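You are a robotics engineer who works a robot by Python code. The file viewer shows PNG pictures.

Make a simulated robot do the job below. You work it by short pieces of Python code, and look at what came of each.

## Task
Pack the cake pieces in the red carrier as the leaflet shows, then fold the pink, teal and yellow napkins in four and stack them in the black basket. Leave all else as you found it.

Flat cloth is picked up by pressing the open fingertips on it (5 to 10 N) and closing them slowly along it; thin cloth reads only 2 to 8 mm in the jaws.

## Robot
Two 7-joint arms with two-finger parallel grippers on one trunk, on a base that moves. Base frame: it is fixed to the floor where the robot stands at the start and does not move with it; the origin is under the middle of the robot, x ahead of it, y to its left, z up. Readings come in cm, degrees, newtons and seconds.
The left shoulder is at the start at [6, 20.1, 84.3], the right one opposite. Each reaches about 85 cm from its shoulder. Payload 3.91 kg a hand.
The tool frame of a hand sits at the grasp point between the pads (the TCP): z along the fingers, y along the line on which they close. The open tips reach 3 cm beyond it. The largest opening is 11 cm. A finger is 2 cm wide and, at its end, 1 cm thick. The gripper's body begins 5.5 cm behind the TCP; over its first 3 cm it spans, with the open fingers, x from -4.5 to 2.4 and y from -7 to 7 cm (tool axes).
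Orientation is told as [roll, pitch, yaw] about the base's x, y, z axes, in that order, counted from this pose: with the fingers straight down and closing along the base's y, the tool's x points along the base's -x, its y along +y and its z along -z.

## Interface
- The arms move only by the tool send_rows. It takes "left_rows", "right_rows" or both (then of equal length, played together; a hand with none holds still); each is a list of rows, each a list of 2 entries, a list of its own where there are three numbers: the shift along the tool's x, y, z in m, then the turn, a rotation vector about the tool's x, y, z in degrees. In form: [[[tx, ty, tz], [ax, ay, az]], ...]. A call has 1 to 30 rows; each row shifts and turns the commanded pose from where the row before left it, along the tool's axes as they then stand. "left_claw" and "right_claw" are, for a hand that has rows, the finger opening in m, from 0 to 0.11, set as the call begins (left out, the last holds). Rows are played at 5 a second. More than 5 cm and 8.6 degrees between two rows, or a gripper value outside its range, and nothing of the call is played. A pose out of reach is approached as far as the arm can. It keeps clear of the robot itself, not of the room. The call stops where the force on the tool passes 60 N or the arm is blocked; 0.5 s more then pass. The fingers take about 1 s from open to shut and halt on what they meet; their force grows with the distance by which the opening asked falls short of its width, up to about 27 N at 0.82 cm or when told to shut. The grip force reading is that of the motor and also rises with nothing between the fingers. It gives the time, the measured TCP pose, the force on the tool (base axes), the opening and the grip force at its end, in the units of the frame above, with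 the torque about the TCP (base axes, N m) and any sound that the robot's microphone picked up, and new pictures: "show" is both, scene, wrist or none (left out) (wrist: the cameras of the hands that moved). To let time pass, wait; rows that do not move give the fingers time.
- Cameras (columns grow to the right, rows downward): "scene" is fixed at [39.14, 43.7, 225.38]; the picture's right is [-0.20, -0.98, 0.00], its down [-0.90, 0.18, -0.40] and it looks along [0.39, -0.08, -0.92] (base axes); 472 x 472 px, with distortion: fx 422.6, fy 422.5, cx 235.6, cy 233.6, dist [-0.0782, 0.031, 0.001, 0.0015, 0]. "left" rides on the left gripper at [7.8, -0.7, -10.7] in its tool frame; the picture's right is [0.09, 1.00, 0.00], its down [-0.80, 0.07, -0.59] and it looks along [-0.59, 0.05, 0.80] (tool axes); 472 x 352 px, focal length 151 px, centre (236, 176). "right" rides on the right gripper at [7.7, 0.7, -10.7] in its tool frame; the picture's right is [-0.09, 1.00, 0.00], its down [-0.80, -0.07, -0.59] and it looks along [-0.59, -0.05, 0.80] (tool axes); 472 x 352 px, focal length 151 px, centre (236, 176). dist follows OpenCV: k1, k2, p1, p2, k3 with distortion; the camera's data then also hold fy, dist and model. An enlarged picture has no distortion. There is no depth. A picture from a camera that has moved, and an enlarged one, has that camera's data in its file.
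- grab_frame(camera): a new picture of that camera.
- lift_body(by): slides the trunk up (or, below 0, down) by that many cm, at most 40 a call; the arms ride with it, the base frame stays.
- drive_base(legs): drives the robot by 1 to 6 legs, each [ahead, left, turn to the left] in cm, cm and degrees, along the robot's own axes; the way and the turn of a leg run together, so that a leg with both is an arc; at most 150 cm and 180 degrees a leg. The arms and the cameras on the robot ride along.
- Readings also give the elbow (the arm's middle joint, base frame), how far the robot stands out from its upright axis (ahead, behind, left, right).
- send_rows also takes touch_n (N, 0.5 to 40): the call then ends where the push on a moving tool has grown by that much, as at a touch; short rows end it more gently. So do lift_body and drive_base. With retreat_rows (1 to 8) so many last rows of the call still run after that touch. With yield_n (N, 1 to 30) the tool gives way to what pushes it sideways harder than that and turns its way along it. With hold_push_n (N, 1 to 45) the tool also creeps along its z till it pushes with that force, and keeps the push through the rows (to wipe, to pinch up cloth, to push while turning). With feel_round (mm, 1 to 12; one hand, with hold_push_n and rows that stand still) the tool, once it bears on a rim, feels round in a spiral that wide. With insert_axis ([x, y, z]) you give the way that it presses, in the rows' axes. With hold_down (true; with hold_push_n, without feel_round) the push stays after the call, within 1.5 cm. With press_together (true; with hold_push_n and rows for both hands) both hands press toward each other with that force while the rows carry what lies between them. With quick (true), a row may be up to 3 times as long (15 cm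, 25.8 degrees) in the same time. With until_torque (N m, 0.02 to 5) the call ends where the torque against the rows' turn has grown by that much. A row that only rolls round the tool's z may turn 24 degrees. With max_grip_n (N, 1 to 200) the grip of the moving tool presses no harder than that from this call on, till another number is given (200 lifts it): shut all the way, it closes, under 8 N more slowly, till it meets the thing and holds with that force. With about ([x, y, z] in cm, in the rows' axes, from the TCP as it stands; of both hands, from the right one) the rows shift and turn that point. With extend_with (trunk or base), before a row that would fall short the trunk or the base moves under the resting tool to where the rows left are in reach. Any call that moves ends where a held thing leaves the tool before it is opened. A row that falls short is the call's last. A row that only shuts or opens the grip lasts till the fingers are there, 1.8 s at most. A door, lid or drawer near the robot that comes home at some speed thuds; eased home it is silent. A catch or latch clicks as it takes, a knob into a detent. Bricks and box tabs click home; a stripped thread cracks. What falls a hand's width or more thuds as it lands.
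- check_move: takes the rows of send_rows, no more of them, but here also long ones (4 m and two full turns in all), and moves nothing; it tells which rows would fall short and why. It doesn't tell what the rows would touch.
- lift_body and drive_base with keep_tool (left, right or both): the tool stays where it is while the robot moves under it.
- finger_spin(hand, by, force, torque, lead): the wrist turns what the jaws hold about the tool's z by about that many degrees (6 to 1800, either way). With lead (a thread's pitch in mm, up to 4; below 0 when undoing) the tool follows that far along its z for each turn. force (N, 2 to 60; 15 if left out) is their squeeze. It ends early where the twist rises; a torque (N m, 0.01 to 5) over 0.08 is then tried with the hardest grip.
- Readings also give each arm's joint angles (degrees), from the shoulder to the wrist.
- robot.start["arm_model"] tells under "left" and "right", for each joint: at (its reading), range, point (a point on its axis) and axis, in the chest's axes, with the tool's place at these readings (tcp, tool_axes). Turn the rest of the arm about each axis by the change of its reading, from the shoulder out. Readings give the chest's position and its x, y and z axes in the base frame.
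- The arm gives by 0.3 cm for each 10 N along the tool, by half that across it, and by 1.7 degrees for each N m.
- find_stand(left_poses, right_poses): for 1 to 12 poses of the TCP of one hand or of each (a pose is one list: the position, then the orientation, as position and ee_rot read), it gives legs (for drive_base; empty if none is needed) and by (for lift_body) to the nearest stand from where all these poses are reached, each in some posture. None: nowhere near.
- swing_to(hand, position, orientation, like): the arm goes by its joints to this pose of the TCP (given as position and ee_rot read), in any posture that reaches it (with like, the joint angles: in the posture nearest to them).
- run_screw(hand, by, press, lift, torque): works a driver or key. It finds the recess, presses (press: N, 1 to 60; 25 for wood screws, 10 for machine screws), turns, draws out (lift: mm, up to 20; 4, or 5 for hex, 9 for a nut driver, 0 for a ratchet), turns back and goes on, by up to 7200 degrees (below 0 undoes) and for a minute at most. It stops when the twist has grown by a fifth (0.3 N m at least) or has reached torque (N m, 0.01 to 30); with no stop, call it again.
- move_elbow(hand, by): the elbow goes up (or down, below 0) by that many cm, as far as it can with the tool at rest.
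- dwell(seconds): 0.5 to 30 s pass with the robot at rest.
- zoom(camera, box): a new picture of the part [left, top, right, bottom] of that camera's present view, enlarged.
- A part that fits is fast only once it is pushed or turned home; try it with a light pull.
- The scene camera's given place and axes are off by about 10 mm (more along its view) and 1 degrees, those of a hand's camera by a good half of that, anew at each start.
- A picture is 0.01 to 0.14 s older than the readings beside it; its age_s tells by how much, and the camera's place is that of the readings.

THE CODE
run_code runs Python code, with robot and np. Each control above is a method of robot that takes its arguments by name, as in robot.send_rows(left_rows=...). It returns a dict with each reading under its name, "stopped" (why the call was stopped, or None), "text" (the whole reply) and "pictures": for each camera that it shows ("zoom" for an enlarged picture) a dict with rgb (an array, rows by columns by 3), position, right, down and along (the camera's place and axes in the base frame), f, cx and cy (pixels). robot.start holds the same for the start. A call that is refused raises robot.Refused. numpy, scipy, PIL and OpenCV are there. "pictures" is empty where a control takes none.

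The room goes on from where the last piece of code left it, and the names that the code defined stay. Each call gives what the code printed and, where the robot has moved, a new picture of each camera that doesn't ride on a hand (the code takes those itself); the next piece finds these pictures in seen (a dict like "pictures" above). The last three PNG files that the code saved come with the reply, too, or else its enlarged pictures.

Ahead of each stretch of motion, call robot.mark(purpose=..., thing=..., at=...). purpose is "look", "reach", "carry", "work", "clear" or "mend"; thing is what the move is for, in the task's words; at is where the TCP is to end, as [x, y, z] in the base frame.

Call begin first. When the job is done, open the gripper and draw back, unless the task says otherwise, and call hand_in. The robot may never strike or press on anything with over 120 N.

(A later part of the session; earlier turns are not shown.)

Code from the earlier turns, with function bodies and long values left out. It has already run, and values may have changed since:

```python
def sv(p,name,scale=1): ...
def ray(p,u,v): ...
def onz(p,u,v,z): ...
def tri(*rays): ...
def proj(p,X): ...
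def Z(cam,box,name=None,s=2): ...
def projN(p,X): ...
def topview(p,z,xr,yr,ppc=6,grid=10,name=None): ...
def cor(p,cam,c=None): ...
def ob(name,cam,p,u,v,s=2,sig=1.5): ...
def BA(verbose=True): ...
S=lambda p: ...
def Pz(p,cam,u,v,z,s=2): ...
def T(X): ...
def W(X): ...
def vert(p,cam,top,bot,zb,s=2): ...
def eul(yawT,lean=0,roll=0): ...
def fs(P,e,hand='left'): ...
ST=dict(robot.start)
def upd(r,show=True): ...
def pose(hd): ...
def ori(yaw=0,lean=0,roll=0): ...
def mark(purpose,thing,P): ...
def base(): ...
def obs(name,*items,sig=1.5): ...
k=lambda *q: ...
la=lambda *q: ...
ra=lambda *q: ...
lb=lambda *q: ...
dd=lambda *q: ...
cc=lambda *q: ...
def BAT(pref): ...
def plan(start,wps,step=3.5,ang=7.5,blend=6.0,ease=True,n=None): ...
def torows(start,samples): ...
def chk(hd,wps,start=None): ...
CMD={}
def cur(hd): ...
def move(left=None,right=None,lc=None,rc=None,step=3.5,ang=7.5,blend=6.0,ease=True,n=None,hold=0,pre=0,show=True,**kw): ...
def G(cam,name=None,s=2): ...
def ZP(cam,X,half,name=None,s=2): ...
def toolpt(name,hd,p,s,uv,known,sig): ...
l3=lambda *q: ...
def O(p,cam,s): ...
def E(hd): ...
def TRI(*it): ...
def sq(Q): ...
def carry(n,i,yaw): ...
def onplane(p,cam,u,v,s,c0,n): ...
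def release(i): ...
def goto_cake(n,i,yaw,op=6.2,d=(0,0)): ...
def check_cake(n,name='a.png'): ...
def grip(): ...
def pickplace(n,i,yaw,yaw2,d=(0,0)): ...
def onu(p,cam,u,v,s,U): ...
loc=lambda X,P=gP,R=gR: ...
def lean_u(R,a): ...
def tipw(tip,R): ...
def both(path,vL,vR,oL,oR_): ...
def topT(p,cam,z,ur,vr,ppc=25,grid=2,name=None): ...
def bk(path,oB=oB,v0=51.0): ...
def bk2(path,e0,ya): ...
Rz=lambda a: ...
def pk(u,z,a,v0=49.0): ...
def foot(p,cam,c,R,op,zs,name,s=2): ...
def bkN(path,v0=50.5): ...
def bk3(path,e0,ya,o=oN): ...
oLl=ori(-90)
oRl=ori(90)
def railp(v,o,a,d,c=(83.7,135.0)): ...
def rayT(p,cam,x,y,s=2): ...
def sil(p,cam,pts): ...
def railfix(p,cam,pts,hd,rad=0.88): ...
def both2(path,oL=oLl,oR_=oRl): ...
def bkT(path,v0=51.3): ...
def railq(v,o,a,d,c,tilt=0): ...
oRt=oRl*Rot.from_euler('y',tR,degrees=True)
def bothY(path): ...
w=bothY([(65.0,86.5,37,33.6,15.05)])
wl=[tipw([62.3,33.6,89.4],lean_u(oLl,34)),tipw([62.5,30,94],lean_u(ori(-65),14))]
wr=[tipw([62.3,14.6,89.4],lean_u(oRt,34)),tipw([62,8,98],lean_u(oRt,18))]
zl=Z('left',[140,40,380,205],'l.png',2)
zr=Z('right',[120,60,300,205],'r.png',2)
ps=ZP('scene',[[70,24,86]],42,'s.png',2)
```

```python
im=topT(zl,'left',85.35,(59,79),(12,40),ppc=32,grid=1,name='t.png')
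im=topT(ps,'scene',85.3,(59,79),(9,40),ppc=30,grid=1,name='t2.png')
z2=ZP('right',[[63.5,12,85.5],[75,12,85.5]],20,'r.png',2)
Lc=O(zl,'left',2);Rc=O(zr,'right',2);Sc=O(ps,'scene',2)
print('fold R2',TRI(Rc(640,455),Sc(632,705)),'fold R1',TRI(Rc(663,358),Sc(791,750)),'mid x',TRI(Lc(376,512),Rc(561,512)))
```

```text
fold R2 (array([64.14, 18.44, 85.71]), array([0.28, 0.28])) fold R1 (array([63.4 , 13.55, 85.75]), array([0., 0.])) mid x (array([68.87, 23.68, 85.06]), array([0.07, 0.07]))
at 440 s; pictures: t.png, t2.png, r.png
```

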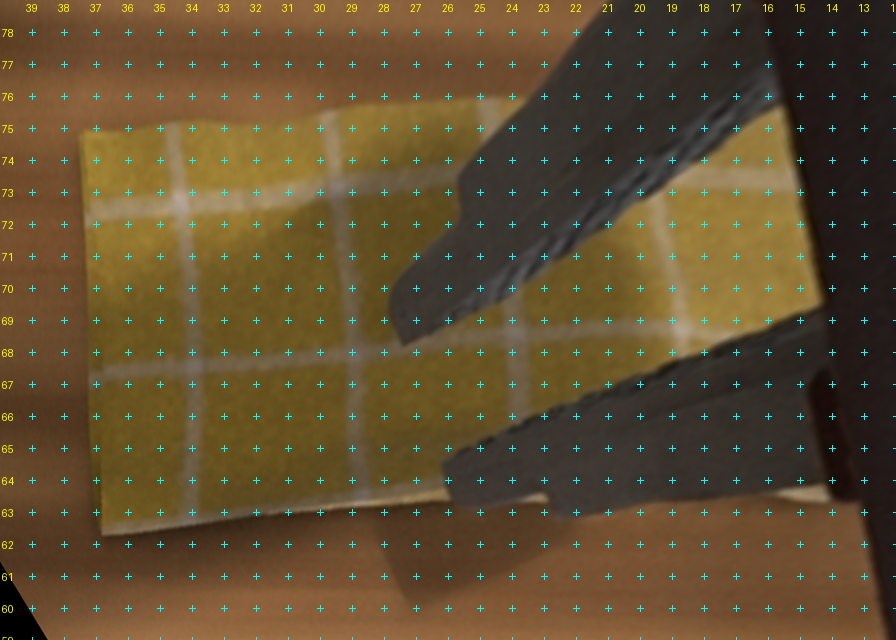

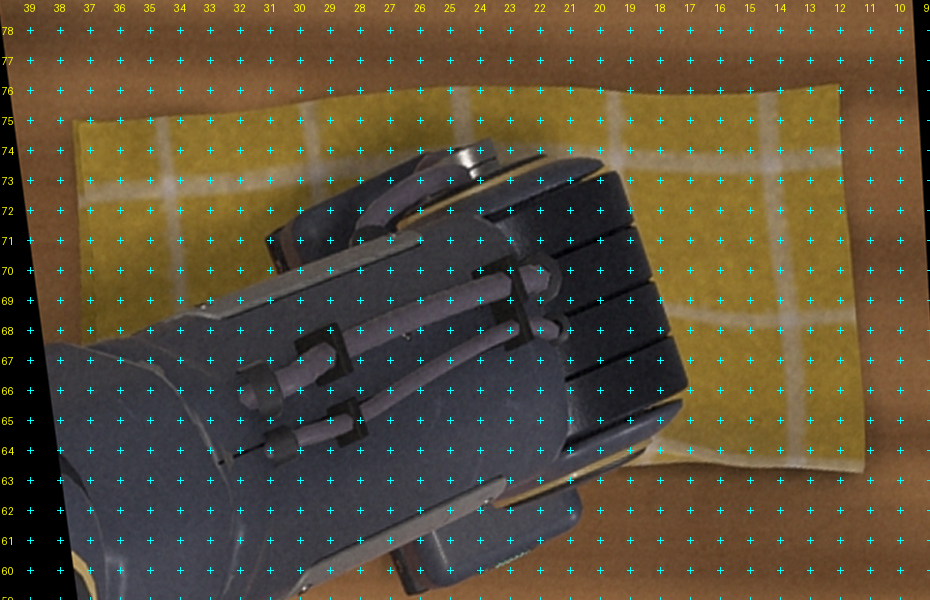

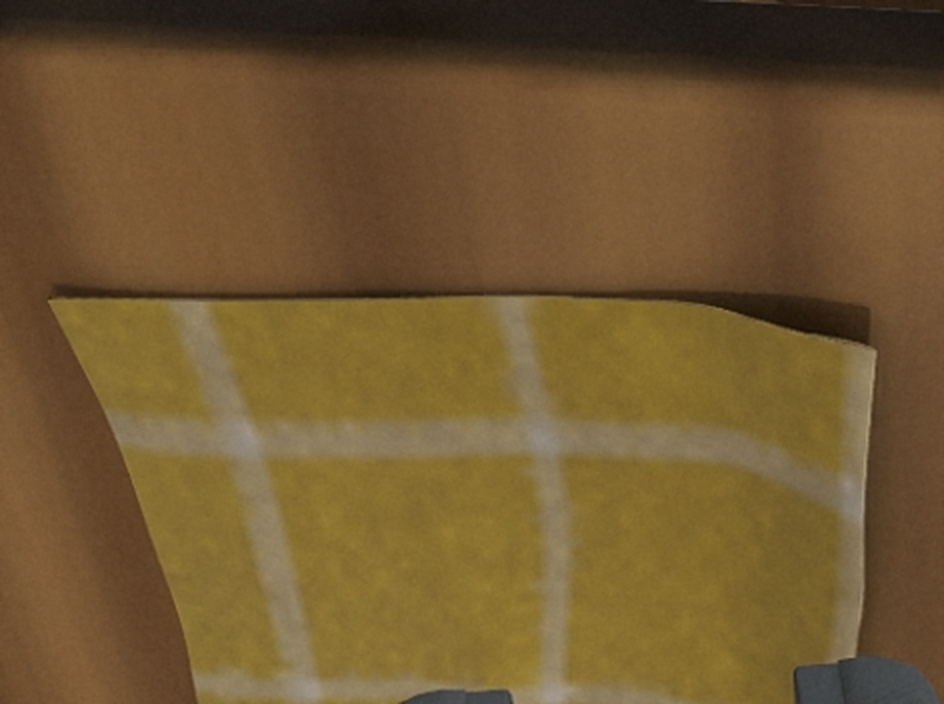

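```python
oY=ori(4)
wl=[tipw([63.5,24.3,89.5],ori(-8)),tipw([63.75,23.6,88.0],oY),tipw([63.75,23.6,85.6],oY)]
wr=[tipw([60,3,104],lean_u(oRl,18))]
mark('reach','yellow napkin',wl[-1][0])
r=move(left=wl,right=wr,lc=5.7,step=3.2,blend=1.5,max_grip_n=25,show=False)
r=move(left=[],n=4,hold_push_n=8)
print(ST['left_contact_force'], np.round(T(np.array(ST['left_wrist_torque'],float)),3))
zl=Z('left',[150,70,330,205],'l.png',2)
```

```text
t=444.4 stopped=None
 left T[63.74 23.51 88.14] e[0.1 0.3 3.8] F[-0.9  1.4  9.6] open 5.71 grip 0.3
 right T[ 59.08   2.84 106.89] e[-18.4  -0.3  90. ] F[ 0.2 -1.1  0.4] open 2.00 grip 0.1
 left_mean force: [0.32, 0.69, 4.28]
 right_mean force: [-0.24, -1.03, 0.45]
 left joints allow a turn about the tool's z of: [240.0, -170.0]
 stops so far: 2
  rows 4 {'left': ([-23.4, 70.3, 3.9, 74.1, -29.6, 48.7, 51.4], [np.float64(48.0), np.float64(41.0), np.float64(129.0)])}
[-0.3, 1.7, 9.6] [0.05 0.02 0.  ]
at 444 s; pictures: scene, l.png
```

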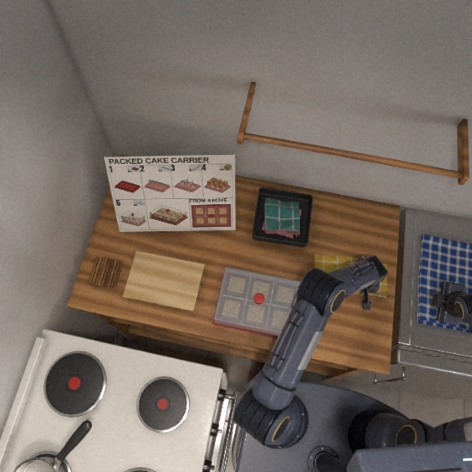

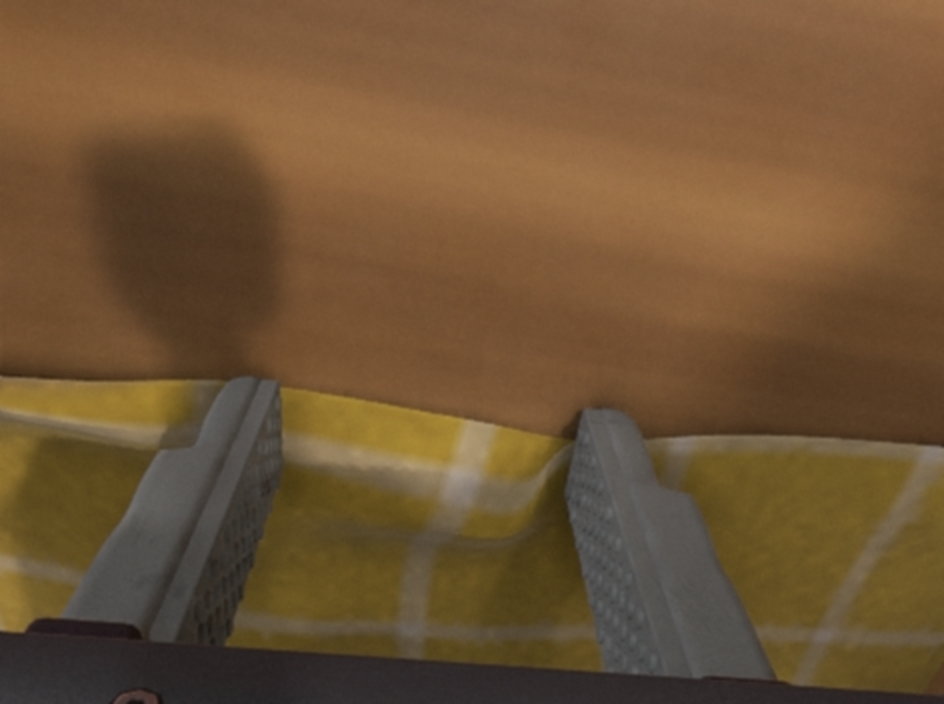

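```python
Z('left',[190,125,290,200],'l.png',2)
ZP('right',[[63.5,22,85.5]],35,'r.png',2)
ZP('scene',[[64,22,86]],20,'s.png',2)
```

```text
at 444 s; pictures: l.png, r.png, s.png
```

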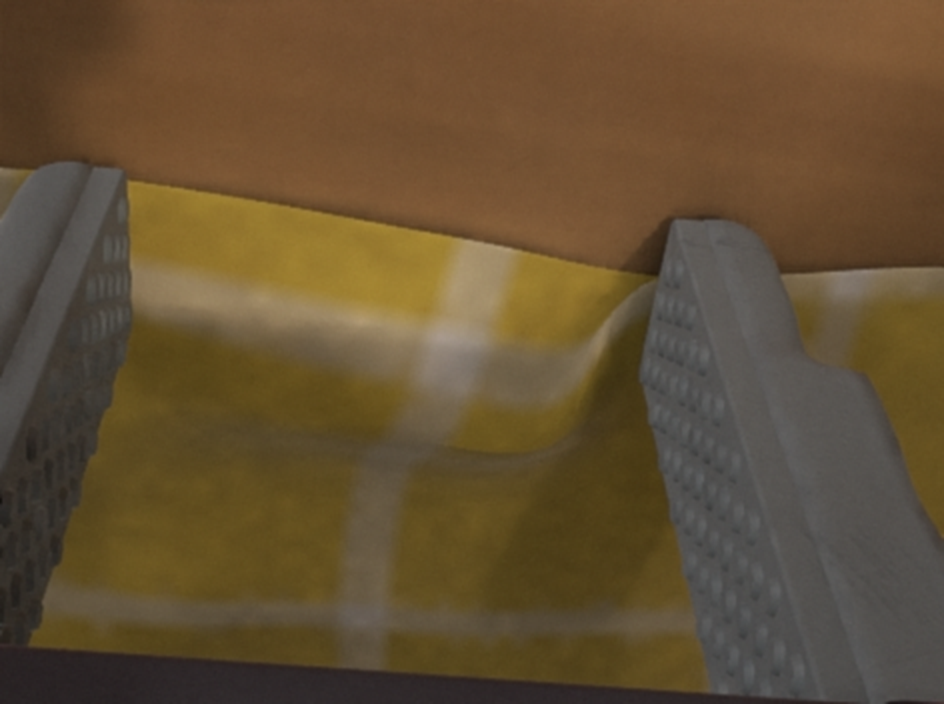

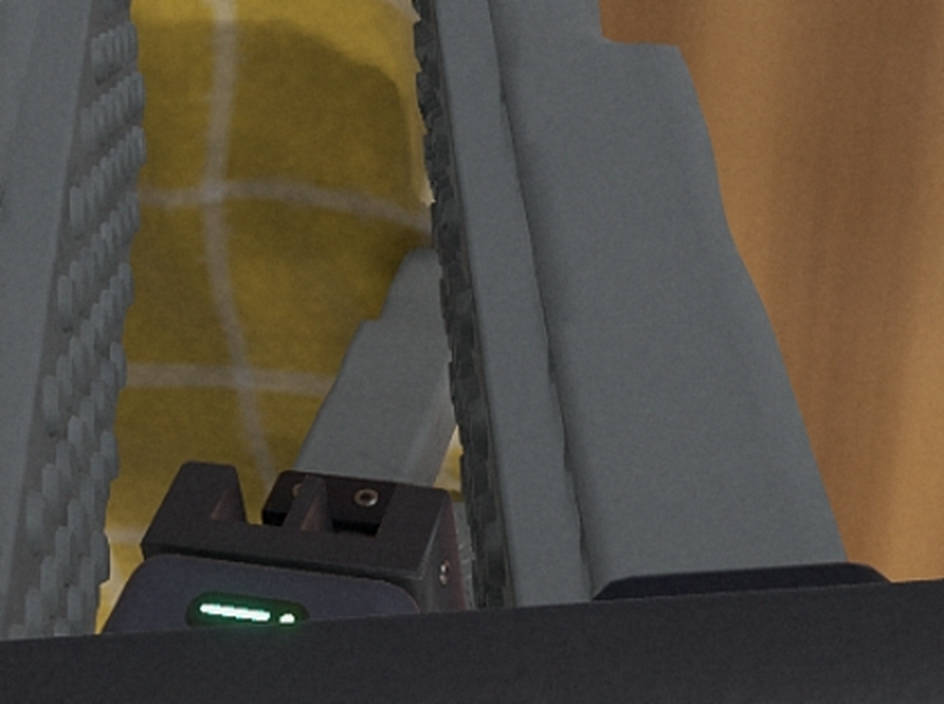

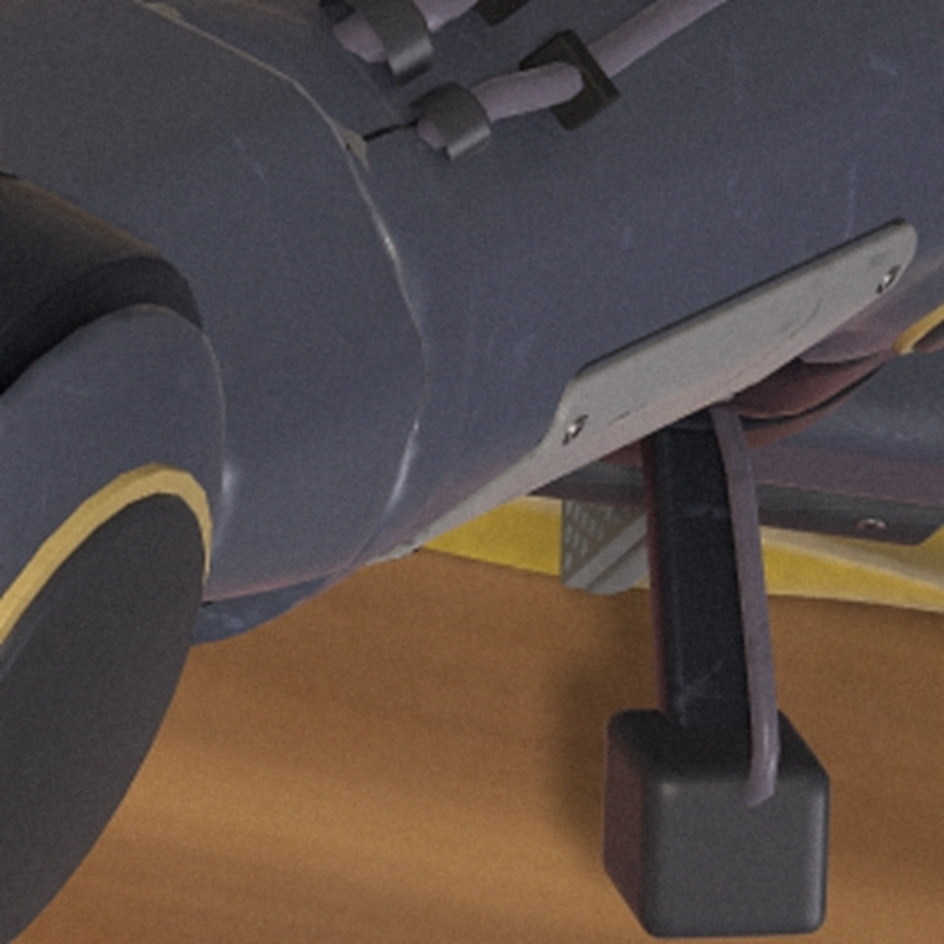

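```python
mark('work','yellow napkin',pose('left')[0])
r=move(left=[],n=2,lc=1.3,hold_push_n=8)
Z('left',[150,70,330,205],'l0.png',2)
CMD.clear()
P,R=pose('left')
mark('reach','yellow napkin',[69.4,23.9,88.5])
r=move(left=[(P+[0,0,1.6],oY)],n=2,ease=False,show=False)
r=move(left=[tipw([65.3,23.6,88.5],oY),tipw([68.9,23.85,88.3],oY)],lc=4.0,step=1.8,blend=1.5)
zl=Z('left',[130,70,350,205],'l.png',2)
ps=ZP('scene',[[69,24,86]],42,'s.png',2)
```

```text
t=447.0 stopped=None
 left T[63.74 23.58 88.14] e[-0.1 -0.1  3.7] F[1.2 1.9 8.4] open 1.30 grip 1.8
 right T[ 59.1    2.85 106.91] e[-18.4  -0.3  90. ] F[ 0.1 -0.9  0.5] open 2.00 grip 0.0
 left_mean force: [1.09, 1.53, 7.58]
 right_mean force: [-0.21, -1.06, 0.43]
 left joints allow a turn about the tool's z of: [240.0, -170.0]
 stops so far: 2
  rows 2 {'left': ([-23.5, 70.0, 3.7, 74.7, -29.7, 48.0, 51.5], [np.float64(48.0), np.float64(41.0), np.float64(130.0)])}
t=449.5 stopped=None
 left T[68.88 23.83 90.89] e[0.  0.3 4.2] F[0.3 0.2 0.5] open 4.03 grip 0.0
 right T[ 59.12   2.82 106.89] e[-18.4  -0.3  90. ] F[ 0.1 -1.   0.1] open 2.00 grip 0.1
 left joints allow a turn about the tool's z of: [230.0, -160.0]
 stops so far: 2
  rows 6 {'left': ([-21.5, 72.3, 5.1, 61.3, -27.4, 58.1, 44.9], [np.float64(49.0), np.float64(41.0), np.float64(128.0)])}
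at 450 s; pictures: scene, l0.png, l.png, s.png
```

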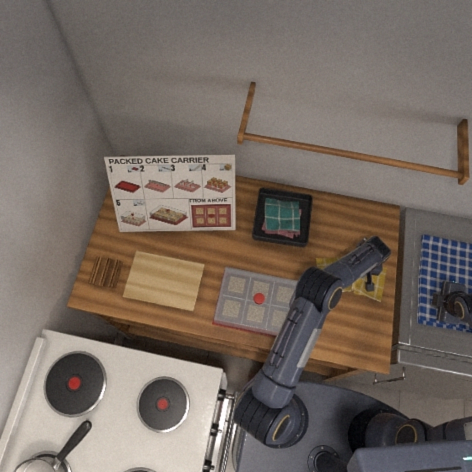

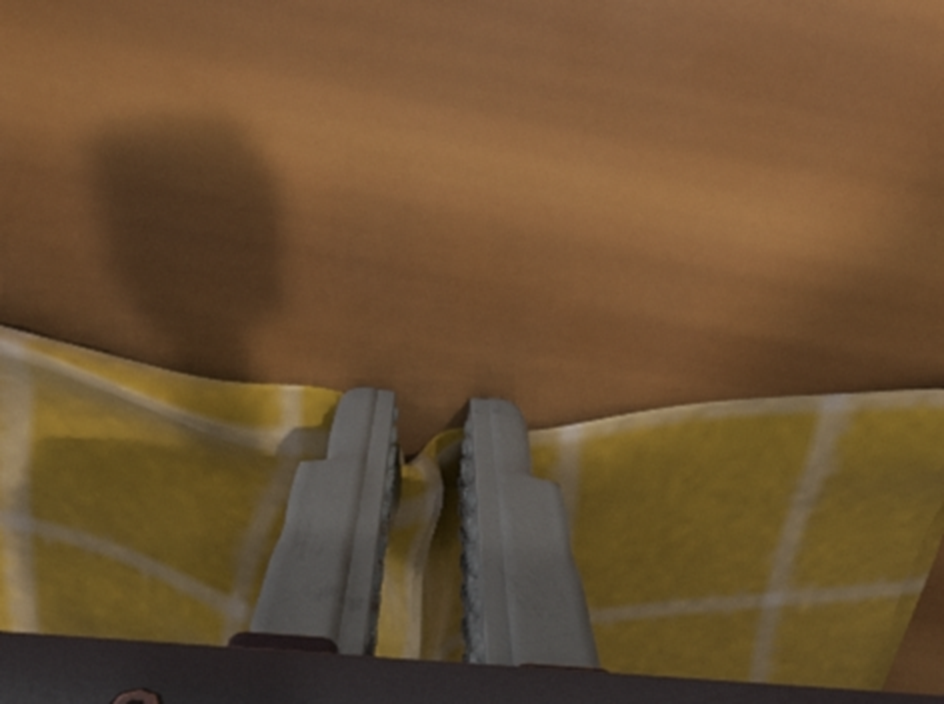

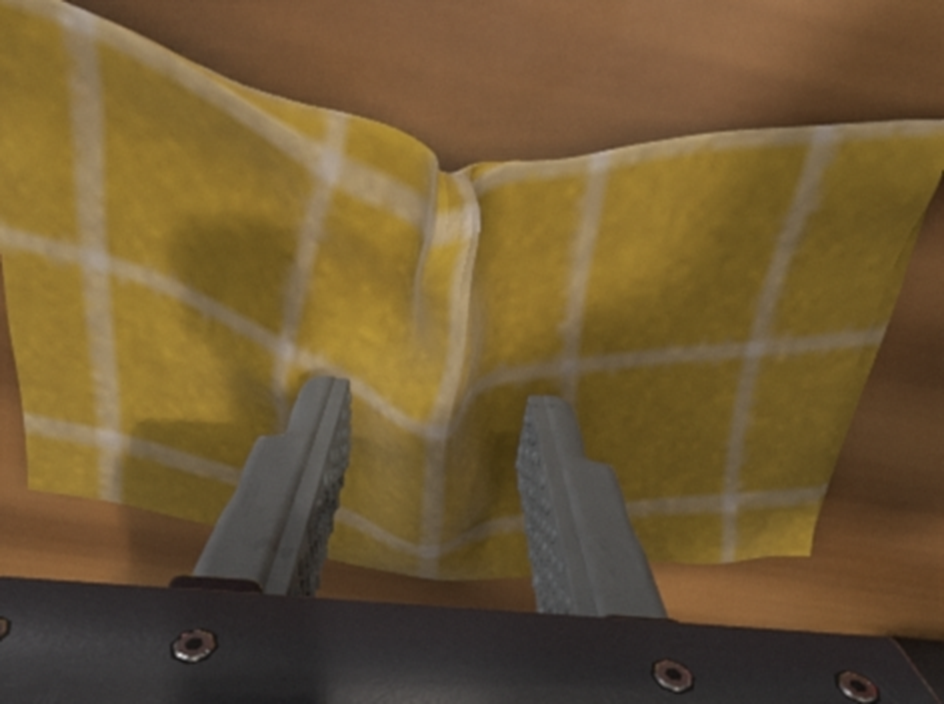

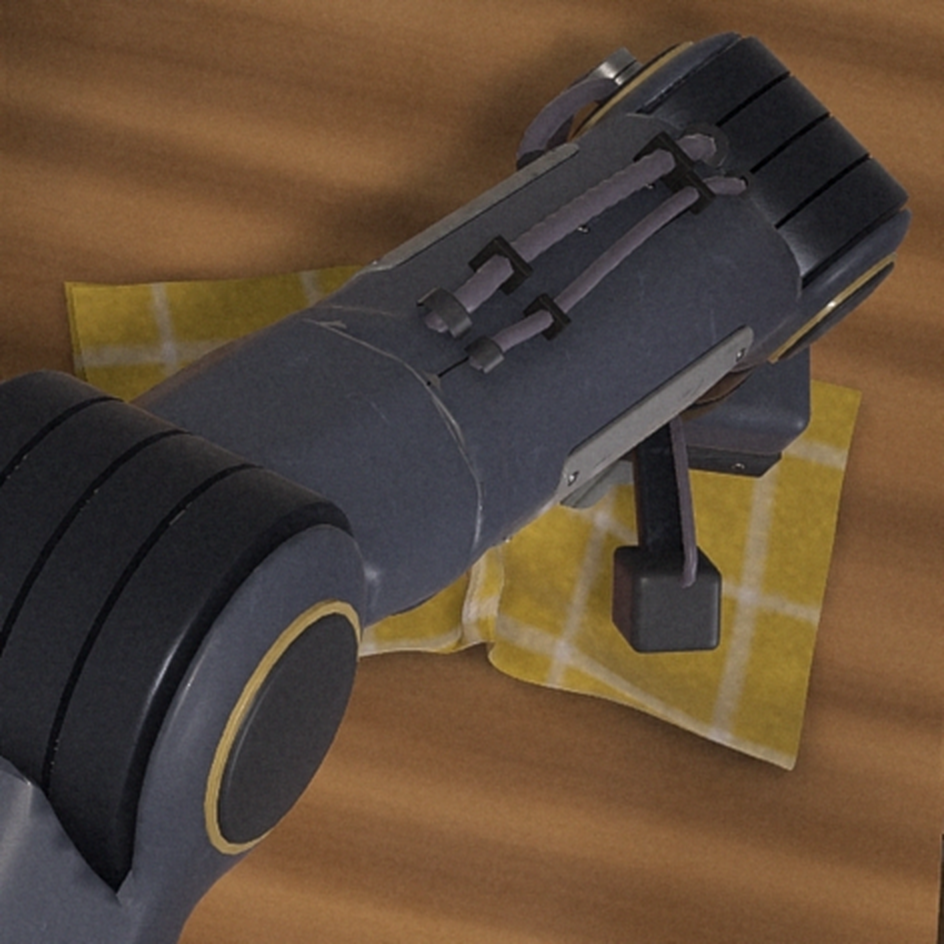

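```python
a=T(Pz(zl,'left',287,352,85.3));b=T(Pz(zl,'left',572,366,85.3));c=T(Pz(zl,'left',436,430,86.8));d=T(Pz(zl,'left',430,551,86.3))
print(a,b,c,d)
vc=((a[1]+b[1])/2+c[1])/2
CMD.clear()
r=move(left=[tipw([69.2,vc+0.03,85.4],oY)],step=1.5)
r=move(left=[],n=2,lc=0,max_grip_n=12)
zl=Z('left',[130,70,350,205],'l.png',2)
```

```text
[68.84 19.7  85.3 ] [67.94 27.4  85.3 ] [69.7  23.93 86.8 ] [74.25 24.43 86.3 ]
t=450.6 stopped=None
 left T[69.23 23.83 88.42] e[0.1 0.2 4.2] F[0.7 0.6 0.2] open 4.03 grip 0.1
 right T[ 59.12   2.82 106.89] e[-18.4  -0.3  90. ] F[ 0.2 -1.   0.1] open 2.00 grip 0.0
 left joints allow a turn about the tool's z of: [230.0, -160.0]
 stops so far: 2
  rows 4 {'left': ([-20.9, 75.4, 4.5, 59.6, -27.7, 56.4, 44.6], [np.float64(49.0), np.float64(41.0), np.float64(126.0)])}
t=453.2 stopped=None
 left T[69.18 23.78 88.44] e[0.1 0.1 3.7] F[0.7 0.2 0.2] open 1.03 grip 11.3
 right T[ 59.11   2.82 106.89] e[-18.4  -0.3  90. ] F[ 0.2 -0.9  0.1] open 2.00 grip 0.1
 left_mean force: [0.61, 0.16, 0.21]
 right_mean force: [-0.28, -0.91, 0.14]
 left joints allow a turn about the tool's z of: [230.0, -160.0]
 stops so far: 2
  rows 2 {'left': ([-21.0, 75.4, 4.5, 59.7, -27.8, 56.3, 44.3], [np.float64(49.0), np.float64(41.0), np.float64(126.0)])}
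at 453 s; pictures: scene, l.png
```

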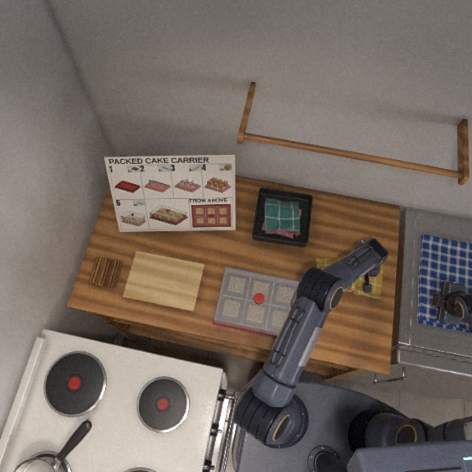

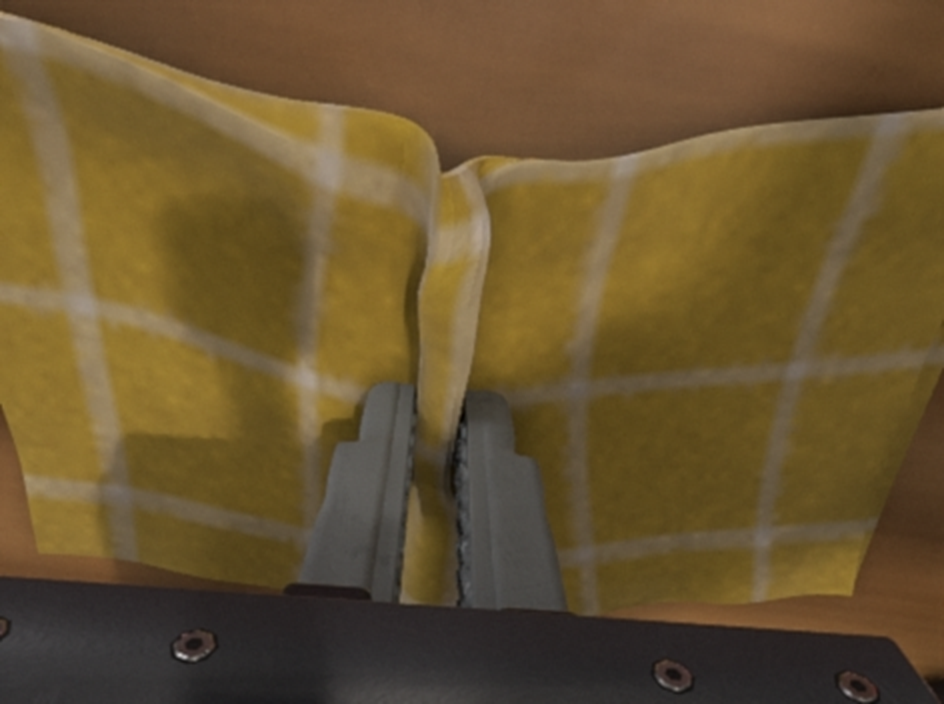

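```python
r=move(left=[],n=3,lc=0,max_grip_n=200)
zl=Z('left',[180,100,300,205],'l.png',2)
```

```text
t=454.4 stopped=None
 left T[69.23 23.8  88.48] e[-0.3  0.2  3.7] F[0.4 0.1 0. ] open 0.86 grip 26.8
 right T[ 59.11   2.82 106.89] e[-18.4  -0.3  90. ] F[ 0.1 -1.   0.2] open 2.00 grip 0.0
 left_mean force: [0.47, -0.02, 0.17]
 right_mean force: [-0.25, -0.92, 0.17]
 left joints allow a turn about the tool's z of: [230.0, -160.0]
 stops so far: 2
  rows 3 {'left': ([-20.7, 75.3, 4.7, 59.8, -27.7, 56.2, 44.0], [np.float64(49.0), np.float64(41.0), np.float64(126.0)])}
at 454 s; pictures: scene, l.png
```

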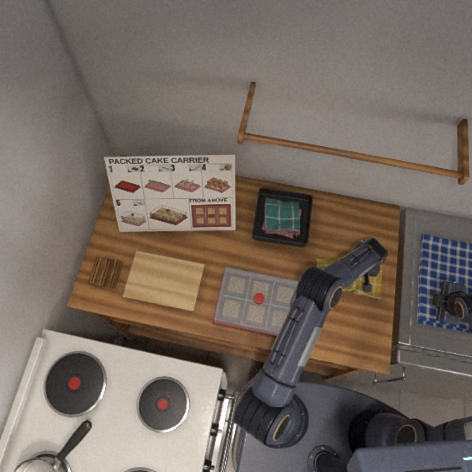

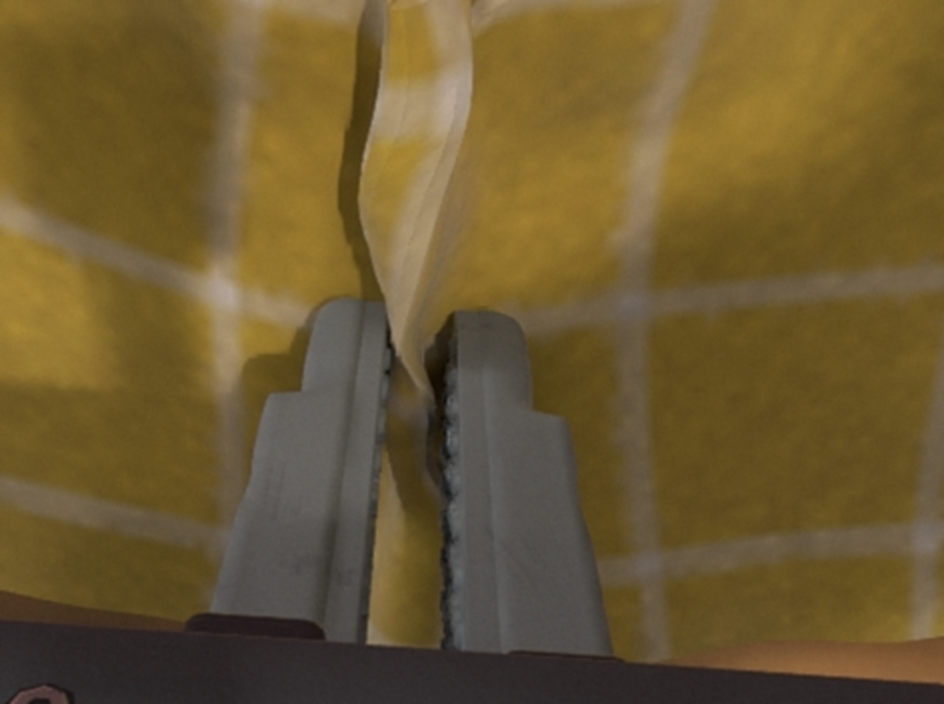

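```python
mark('carry','yellow napkin',[85,51,98])
r=move(left=[tipw([69.2,23.8,91.0],oY)],step=1.6,max_grip_n=20)
zl=Z('left',[130,60,350,205],'l.png',2)
ps=ZP('scene',[[69,24,88]],36,'s.png',2)
zr=ZP('right',[[69,22,87]],50,'r.png',2)
```

```text
t=456.2 stopped=None
 left T[69.21 23.81 94.06] e[-0.1 -0.2  3.9] F[ 0.2  0.2 -0.2] open 0.97 grip 16.6
 right T[ 59.12   2.82 106.89] e[-18.4  -0.3  90. ] F[ 0.2 -1.   0.2] open 2.00 grip 0.0
 left joints allow a turn about the tool's z of: [230.0, -160.0]
 stops so far: 2
  rows 6 {'left': ([-22.5, 69.3, 5.1, 61.1, -26.4, 60.9, 44.1], [np.float64(48.0), np.float64(42.0), np.float64(130.0)])}
at 456 s; pictures: scene, l.png, s.png, r.png
```

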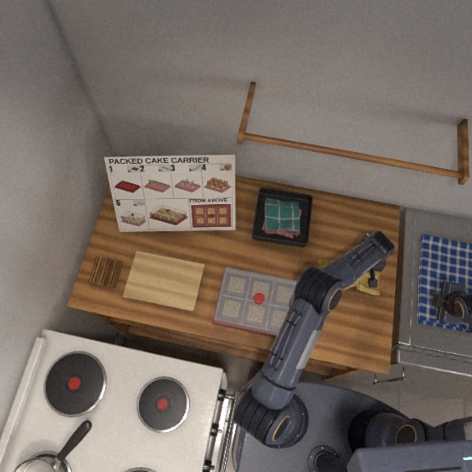

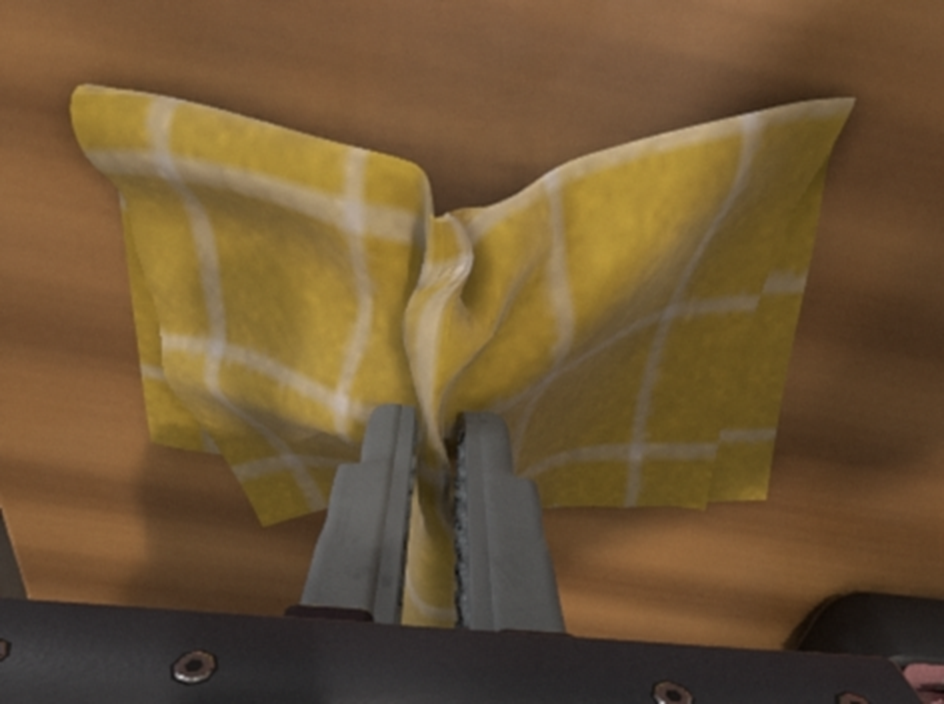

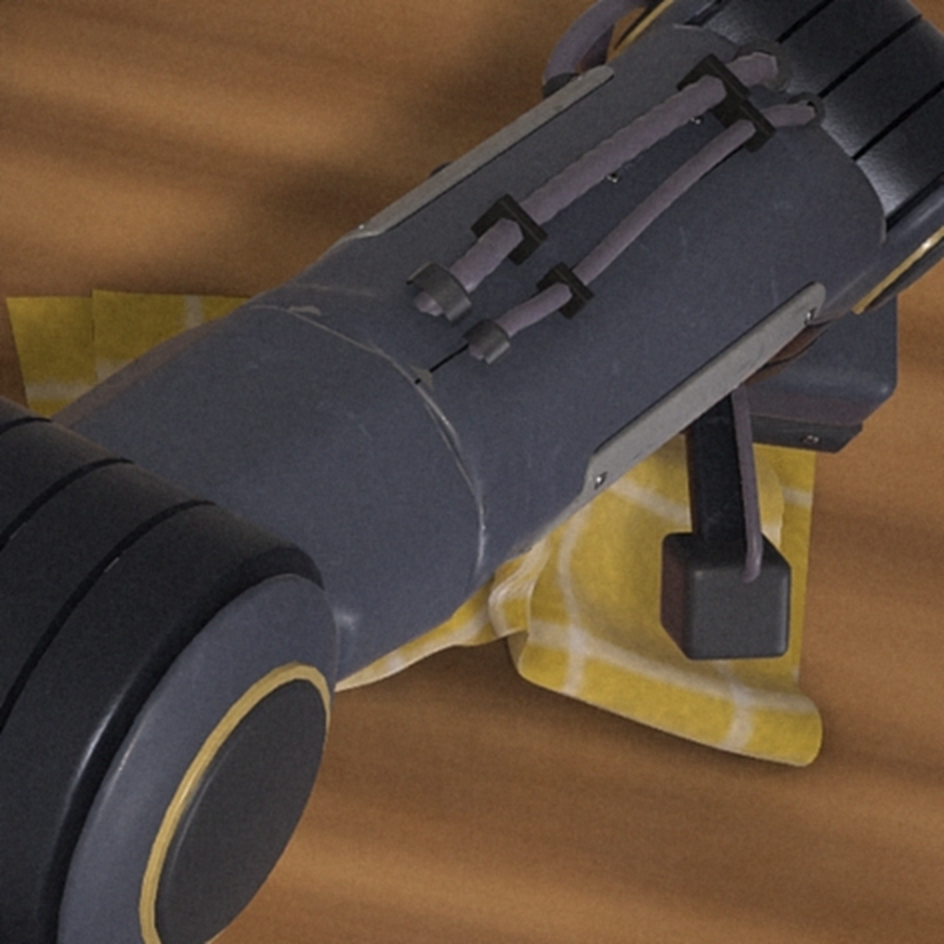

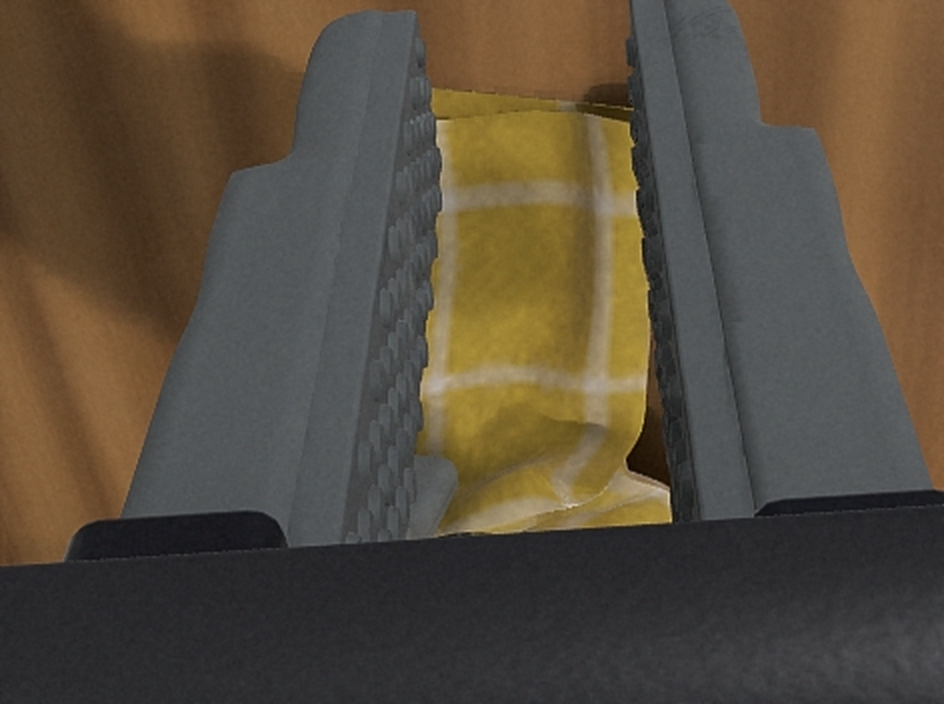

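```python
mark('mend','yellow napkin',[69.2,23.8,88.5])
r=move(left=[tipw([69.2,23.8,85.6],oY)],step=1.6,show=False)
zl0=Z('left',[110,60,370,205],'l0.png',2)
ps=ZP('scene',[[69,24,86]],42,'s.png',2)
zr=ZP('right',[[69,20,86]],60,'r.png',2)
```

```text
at 458 s; pictures: scene, l0.png, s.png, r.png
```

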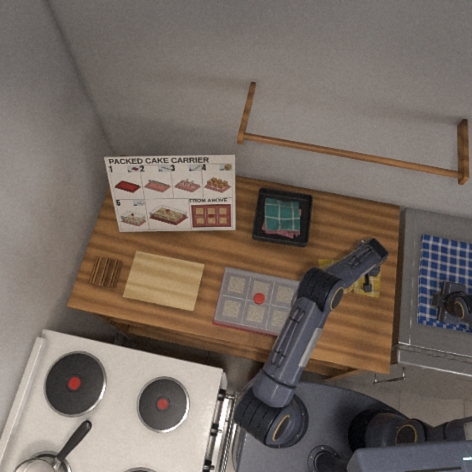

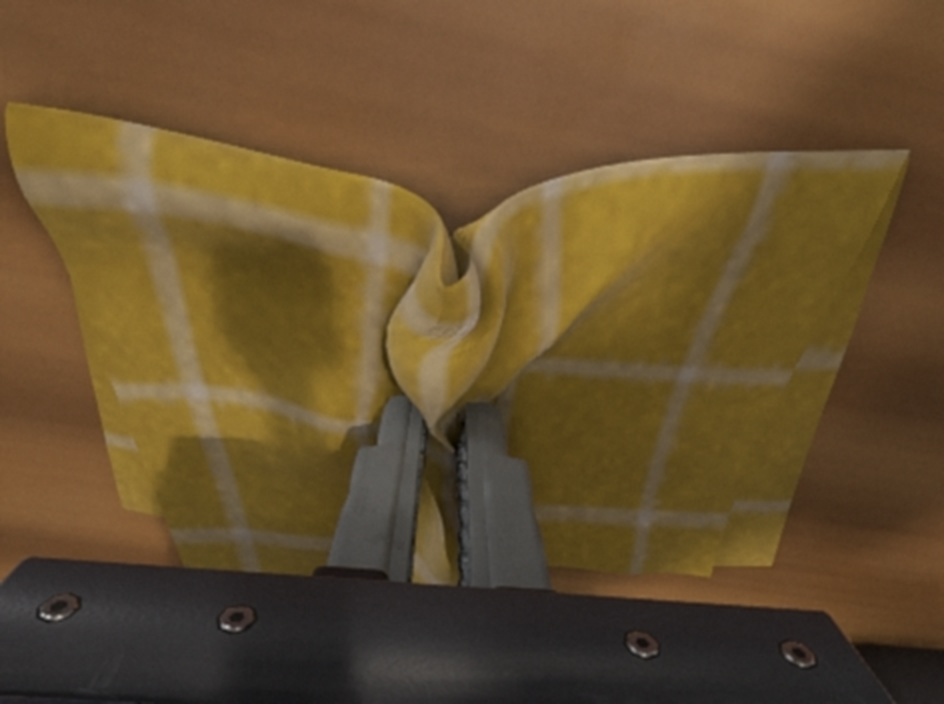

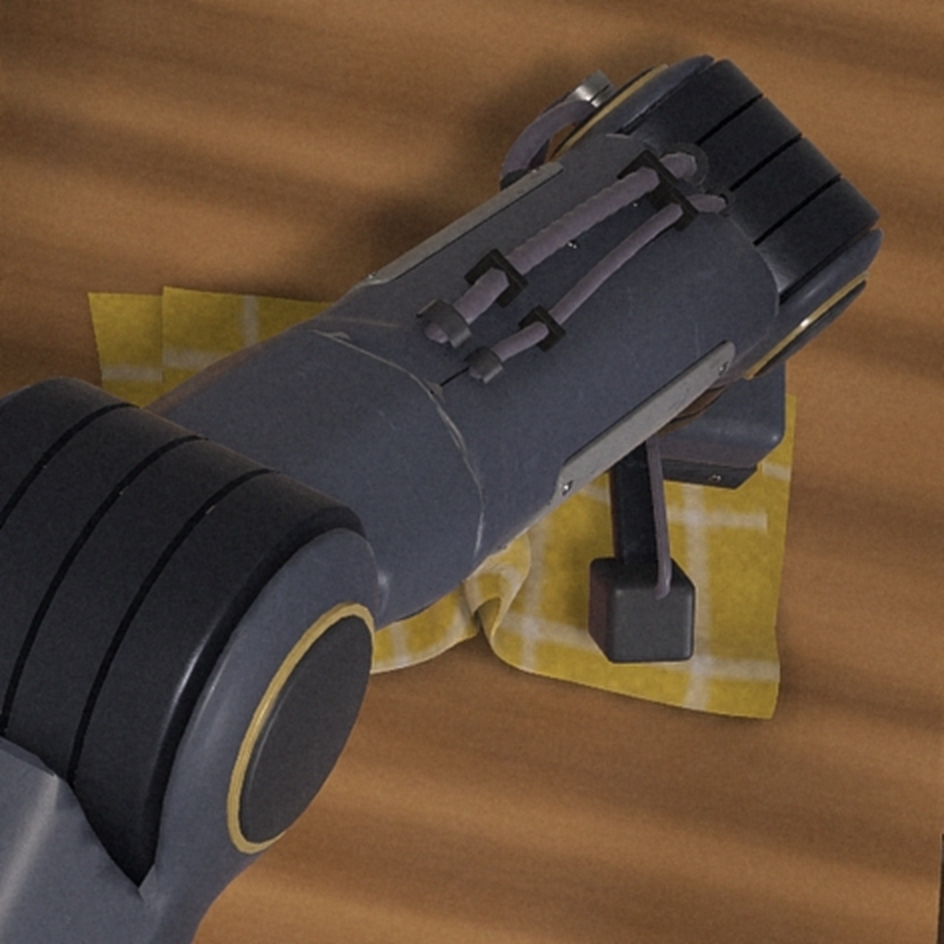

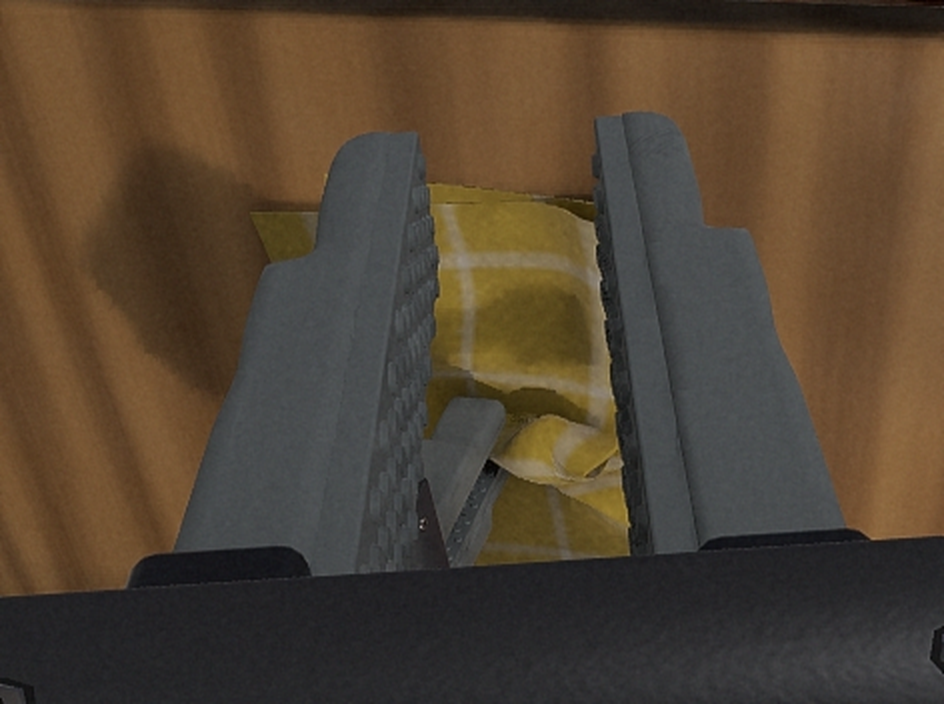

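```python
print(pose('left'), pose('right'))
```

```text
(array([69.21, 23.81, 88.6 ]), Rotation.from_matrix(array([[-1.  , -0.07,  0.  ],
                            [-0.07,  1.  ,  0.  ],
                            [-0.  ,  0.  , -1.  ]]))) (array([ 59.1 ,   2.83, 106.89]), Rotation.from_matrix(array([[ 0.  , -0.95,  0.32],
                            [-1.  ,  0.  ,  0.  ],
                            [-0.01, -0.32, -0.95]])))
at 458 s; pictures: none, as the robot has not moved
```

```python
p=ZP('scene',[(60,10,85.2),(80,40,85.2)],30,'a.png',2)
pl=G('left','b.png',2)
pr=G('right','c.png',2)
```

```text
at 458 s; pictures: a.png, b.png, c.png
```

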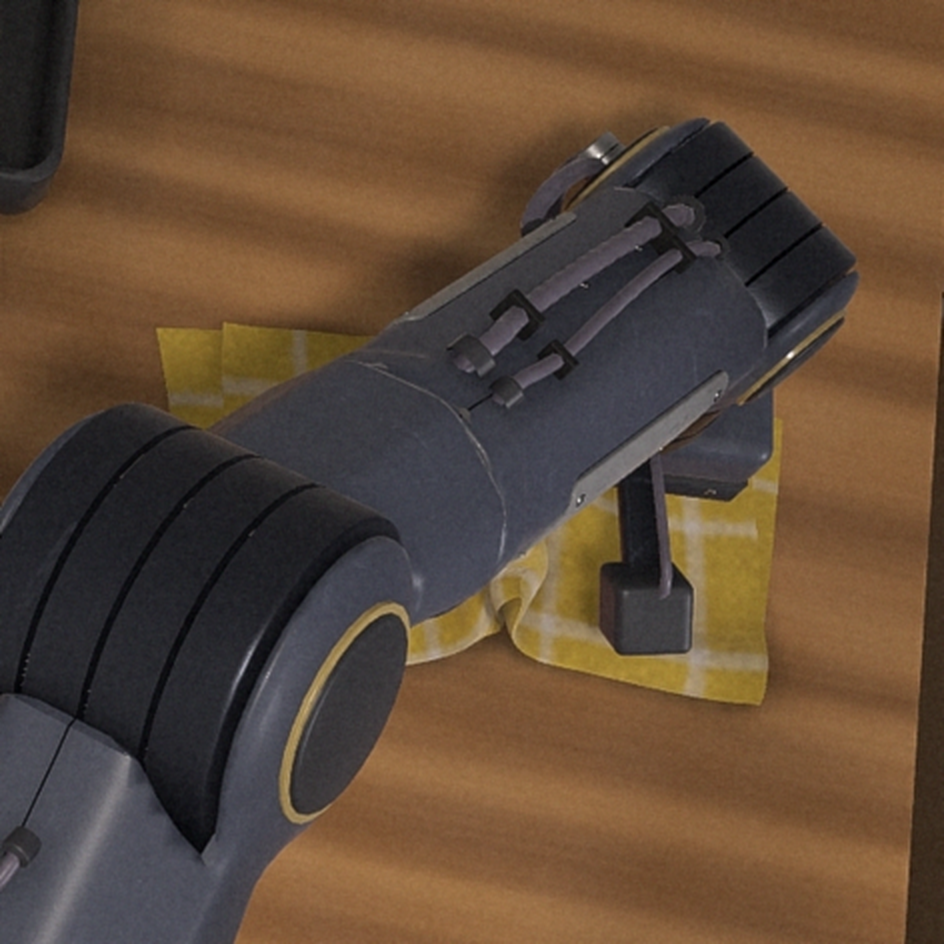

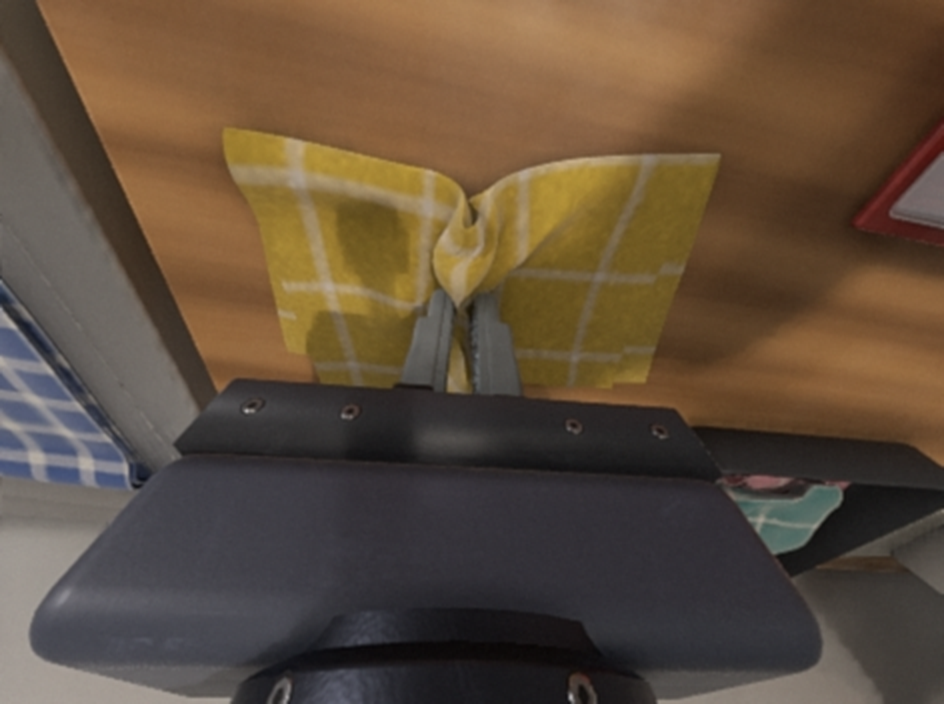

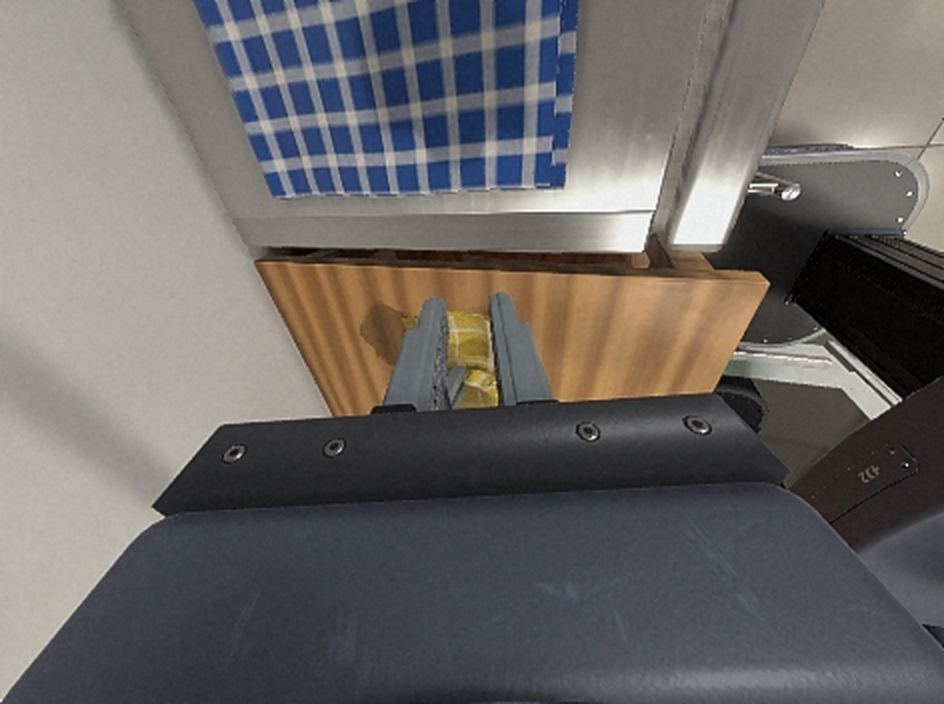

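```python
pl=Z('left',[90,40,390,264],'b.png',2)
topT(pl,'left',85.3,(58,80),(10,40),30,2,'c.png')
ps=ZP('scene',[(60,10,85.2),(80,40,85.2)],30)
topT(ps,'scene',85.3,(58,82),(10,40),30,2,'a.png')
print(ST['left_joint angles'] if 'left_joint angles' in ST else ST.keys())
print({k:v for k,v in ST.items() if k.startswith('left')})
```

```text
[-21.4, 75.1, 3.8, 60.0, -27.1, 56.0, 44.2]
{'left_position': [73.01, -5.13, 88.6], 'left_ee_rot': [0.0, -0.1, -19.1], 'left_contact_force': [0.6, 0.0, 0.6], 'left_wrist_torque': [0.03, 0.08, 0.0], 'left_opening': 0.97, 'left_grip_force': 16.8, 'left_joint angles': [-21.4, 75.1, 3.8, 60.0, -27.1, 56.0, 44.2], 'left_elbow': [61.1, 18.2, 126.6], "left joints allow a turn about the tool's z of": [230.0, -160.0], 'left_mean force': [0.47, -0.02, 0.17]}
at 458 s; pictures: b.png, c.png, a.png
```

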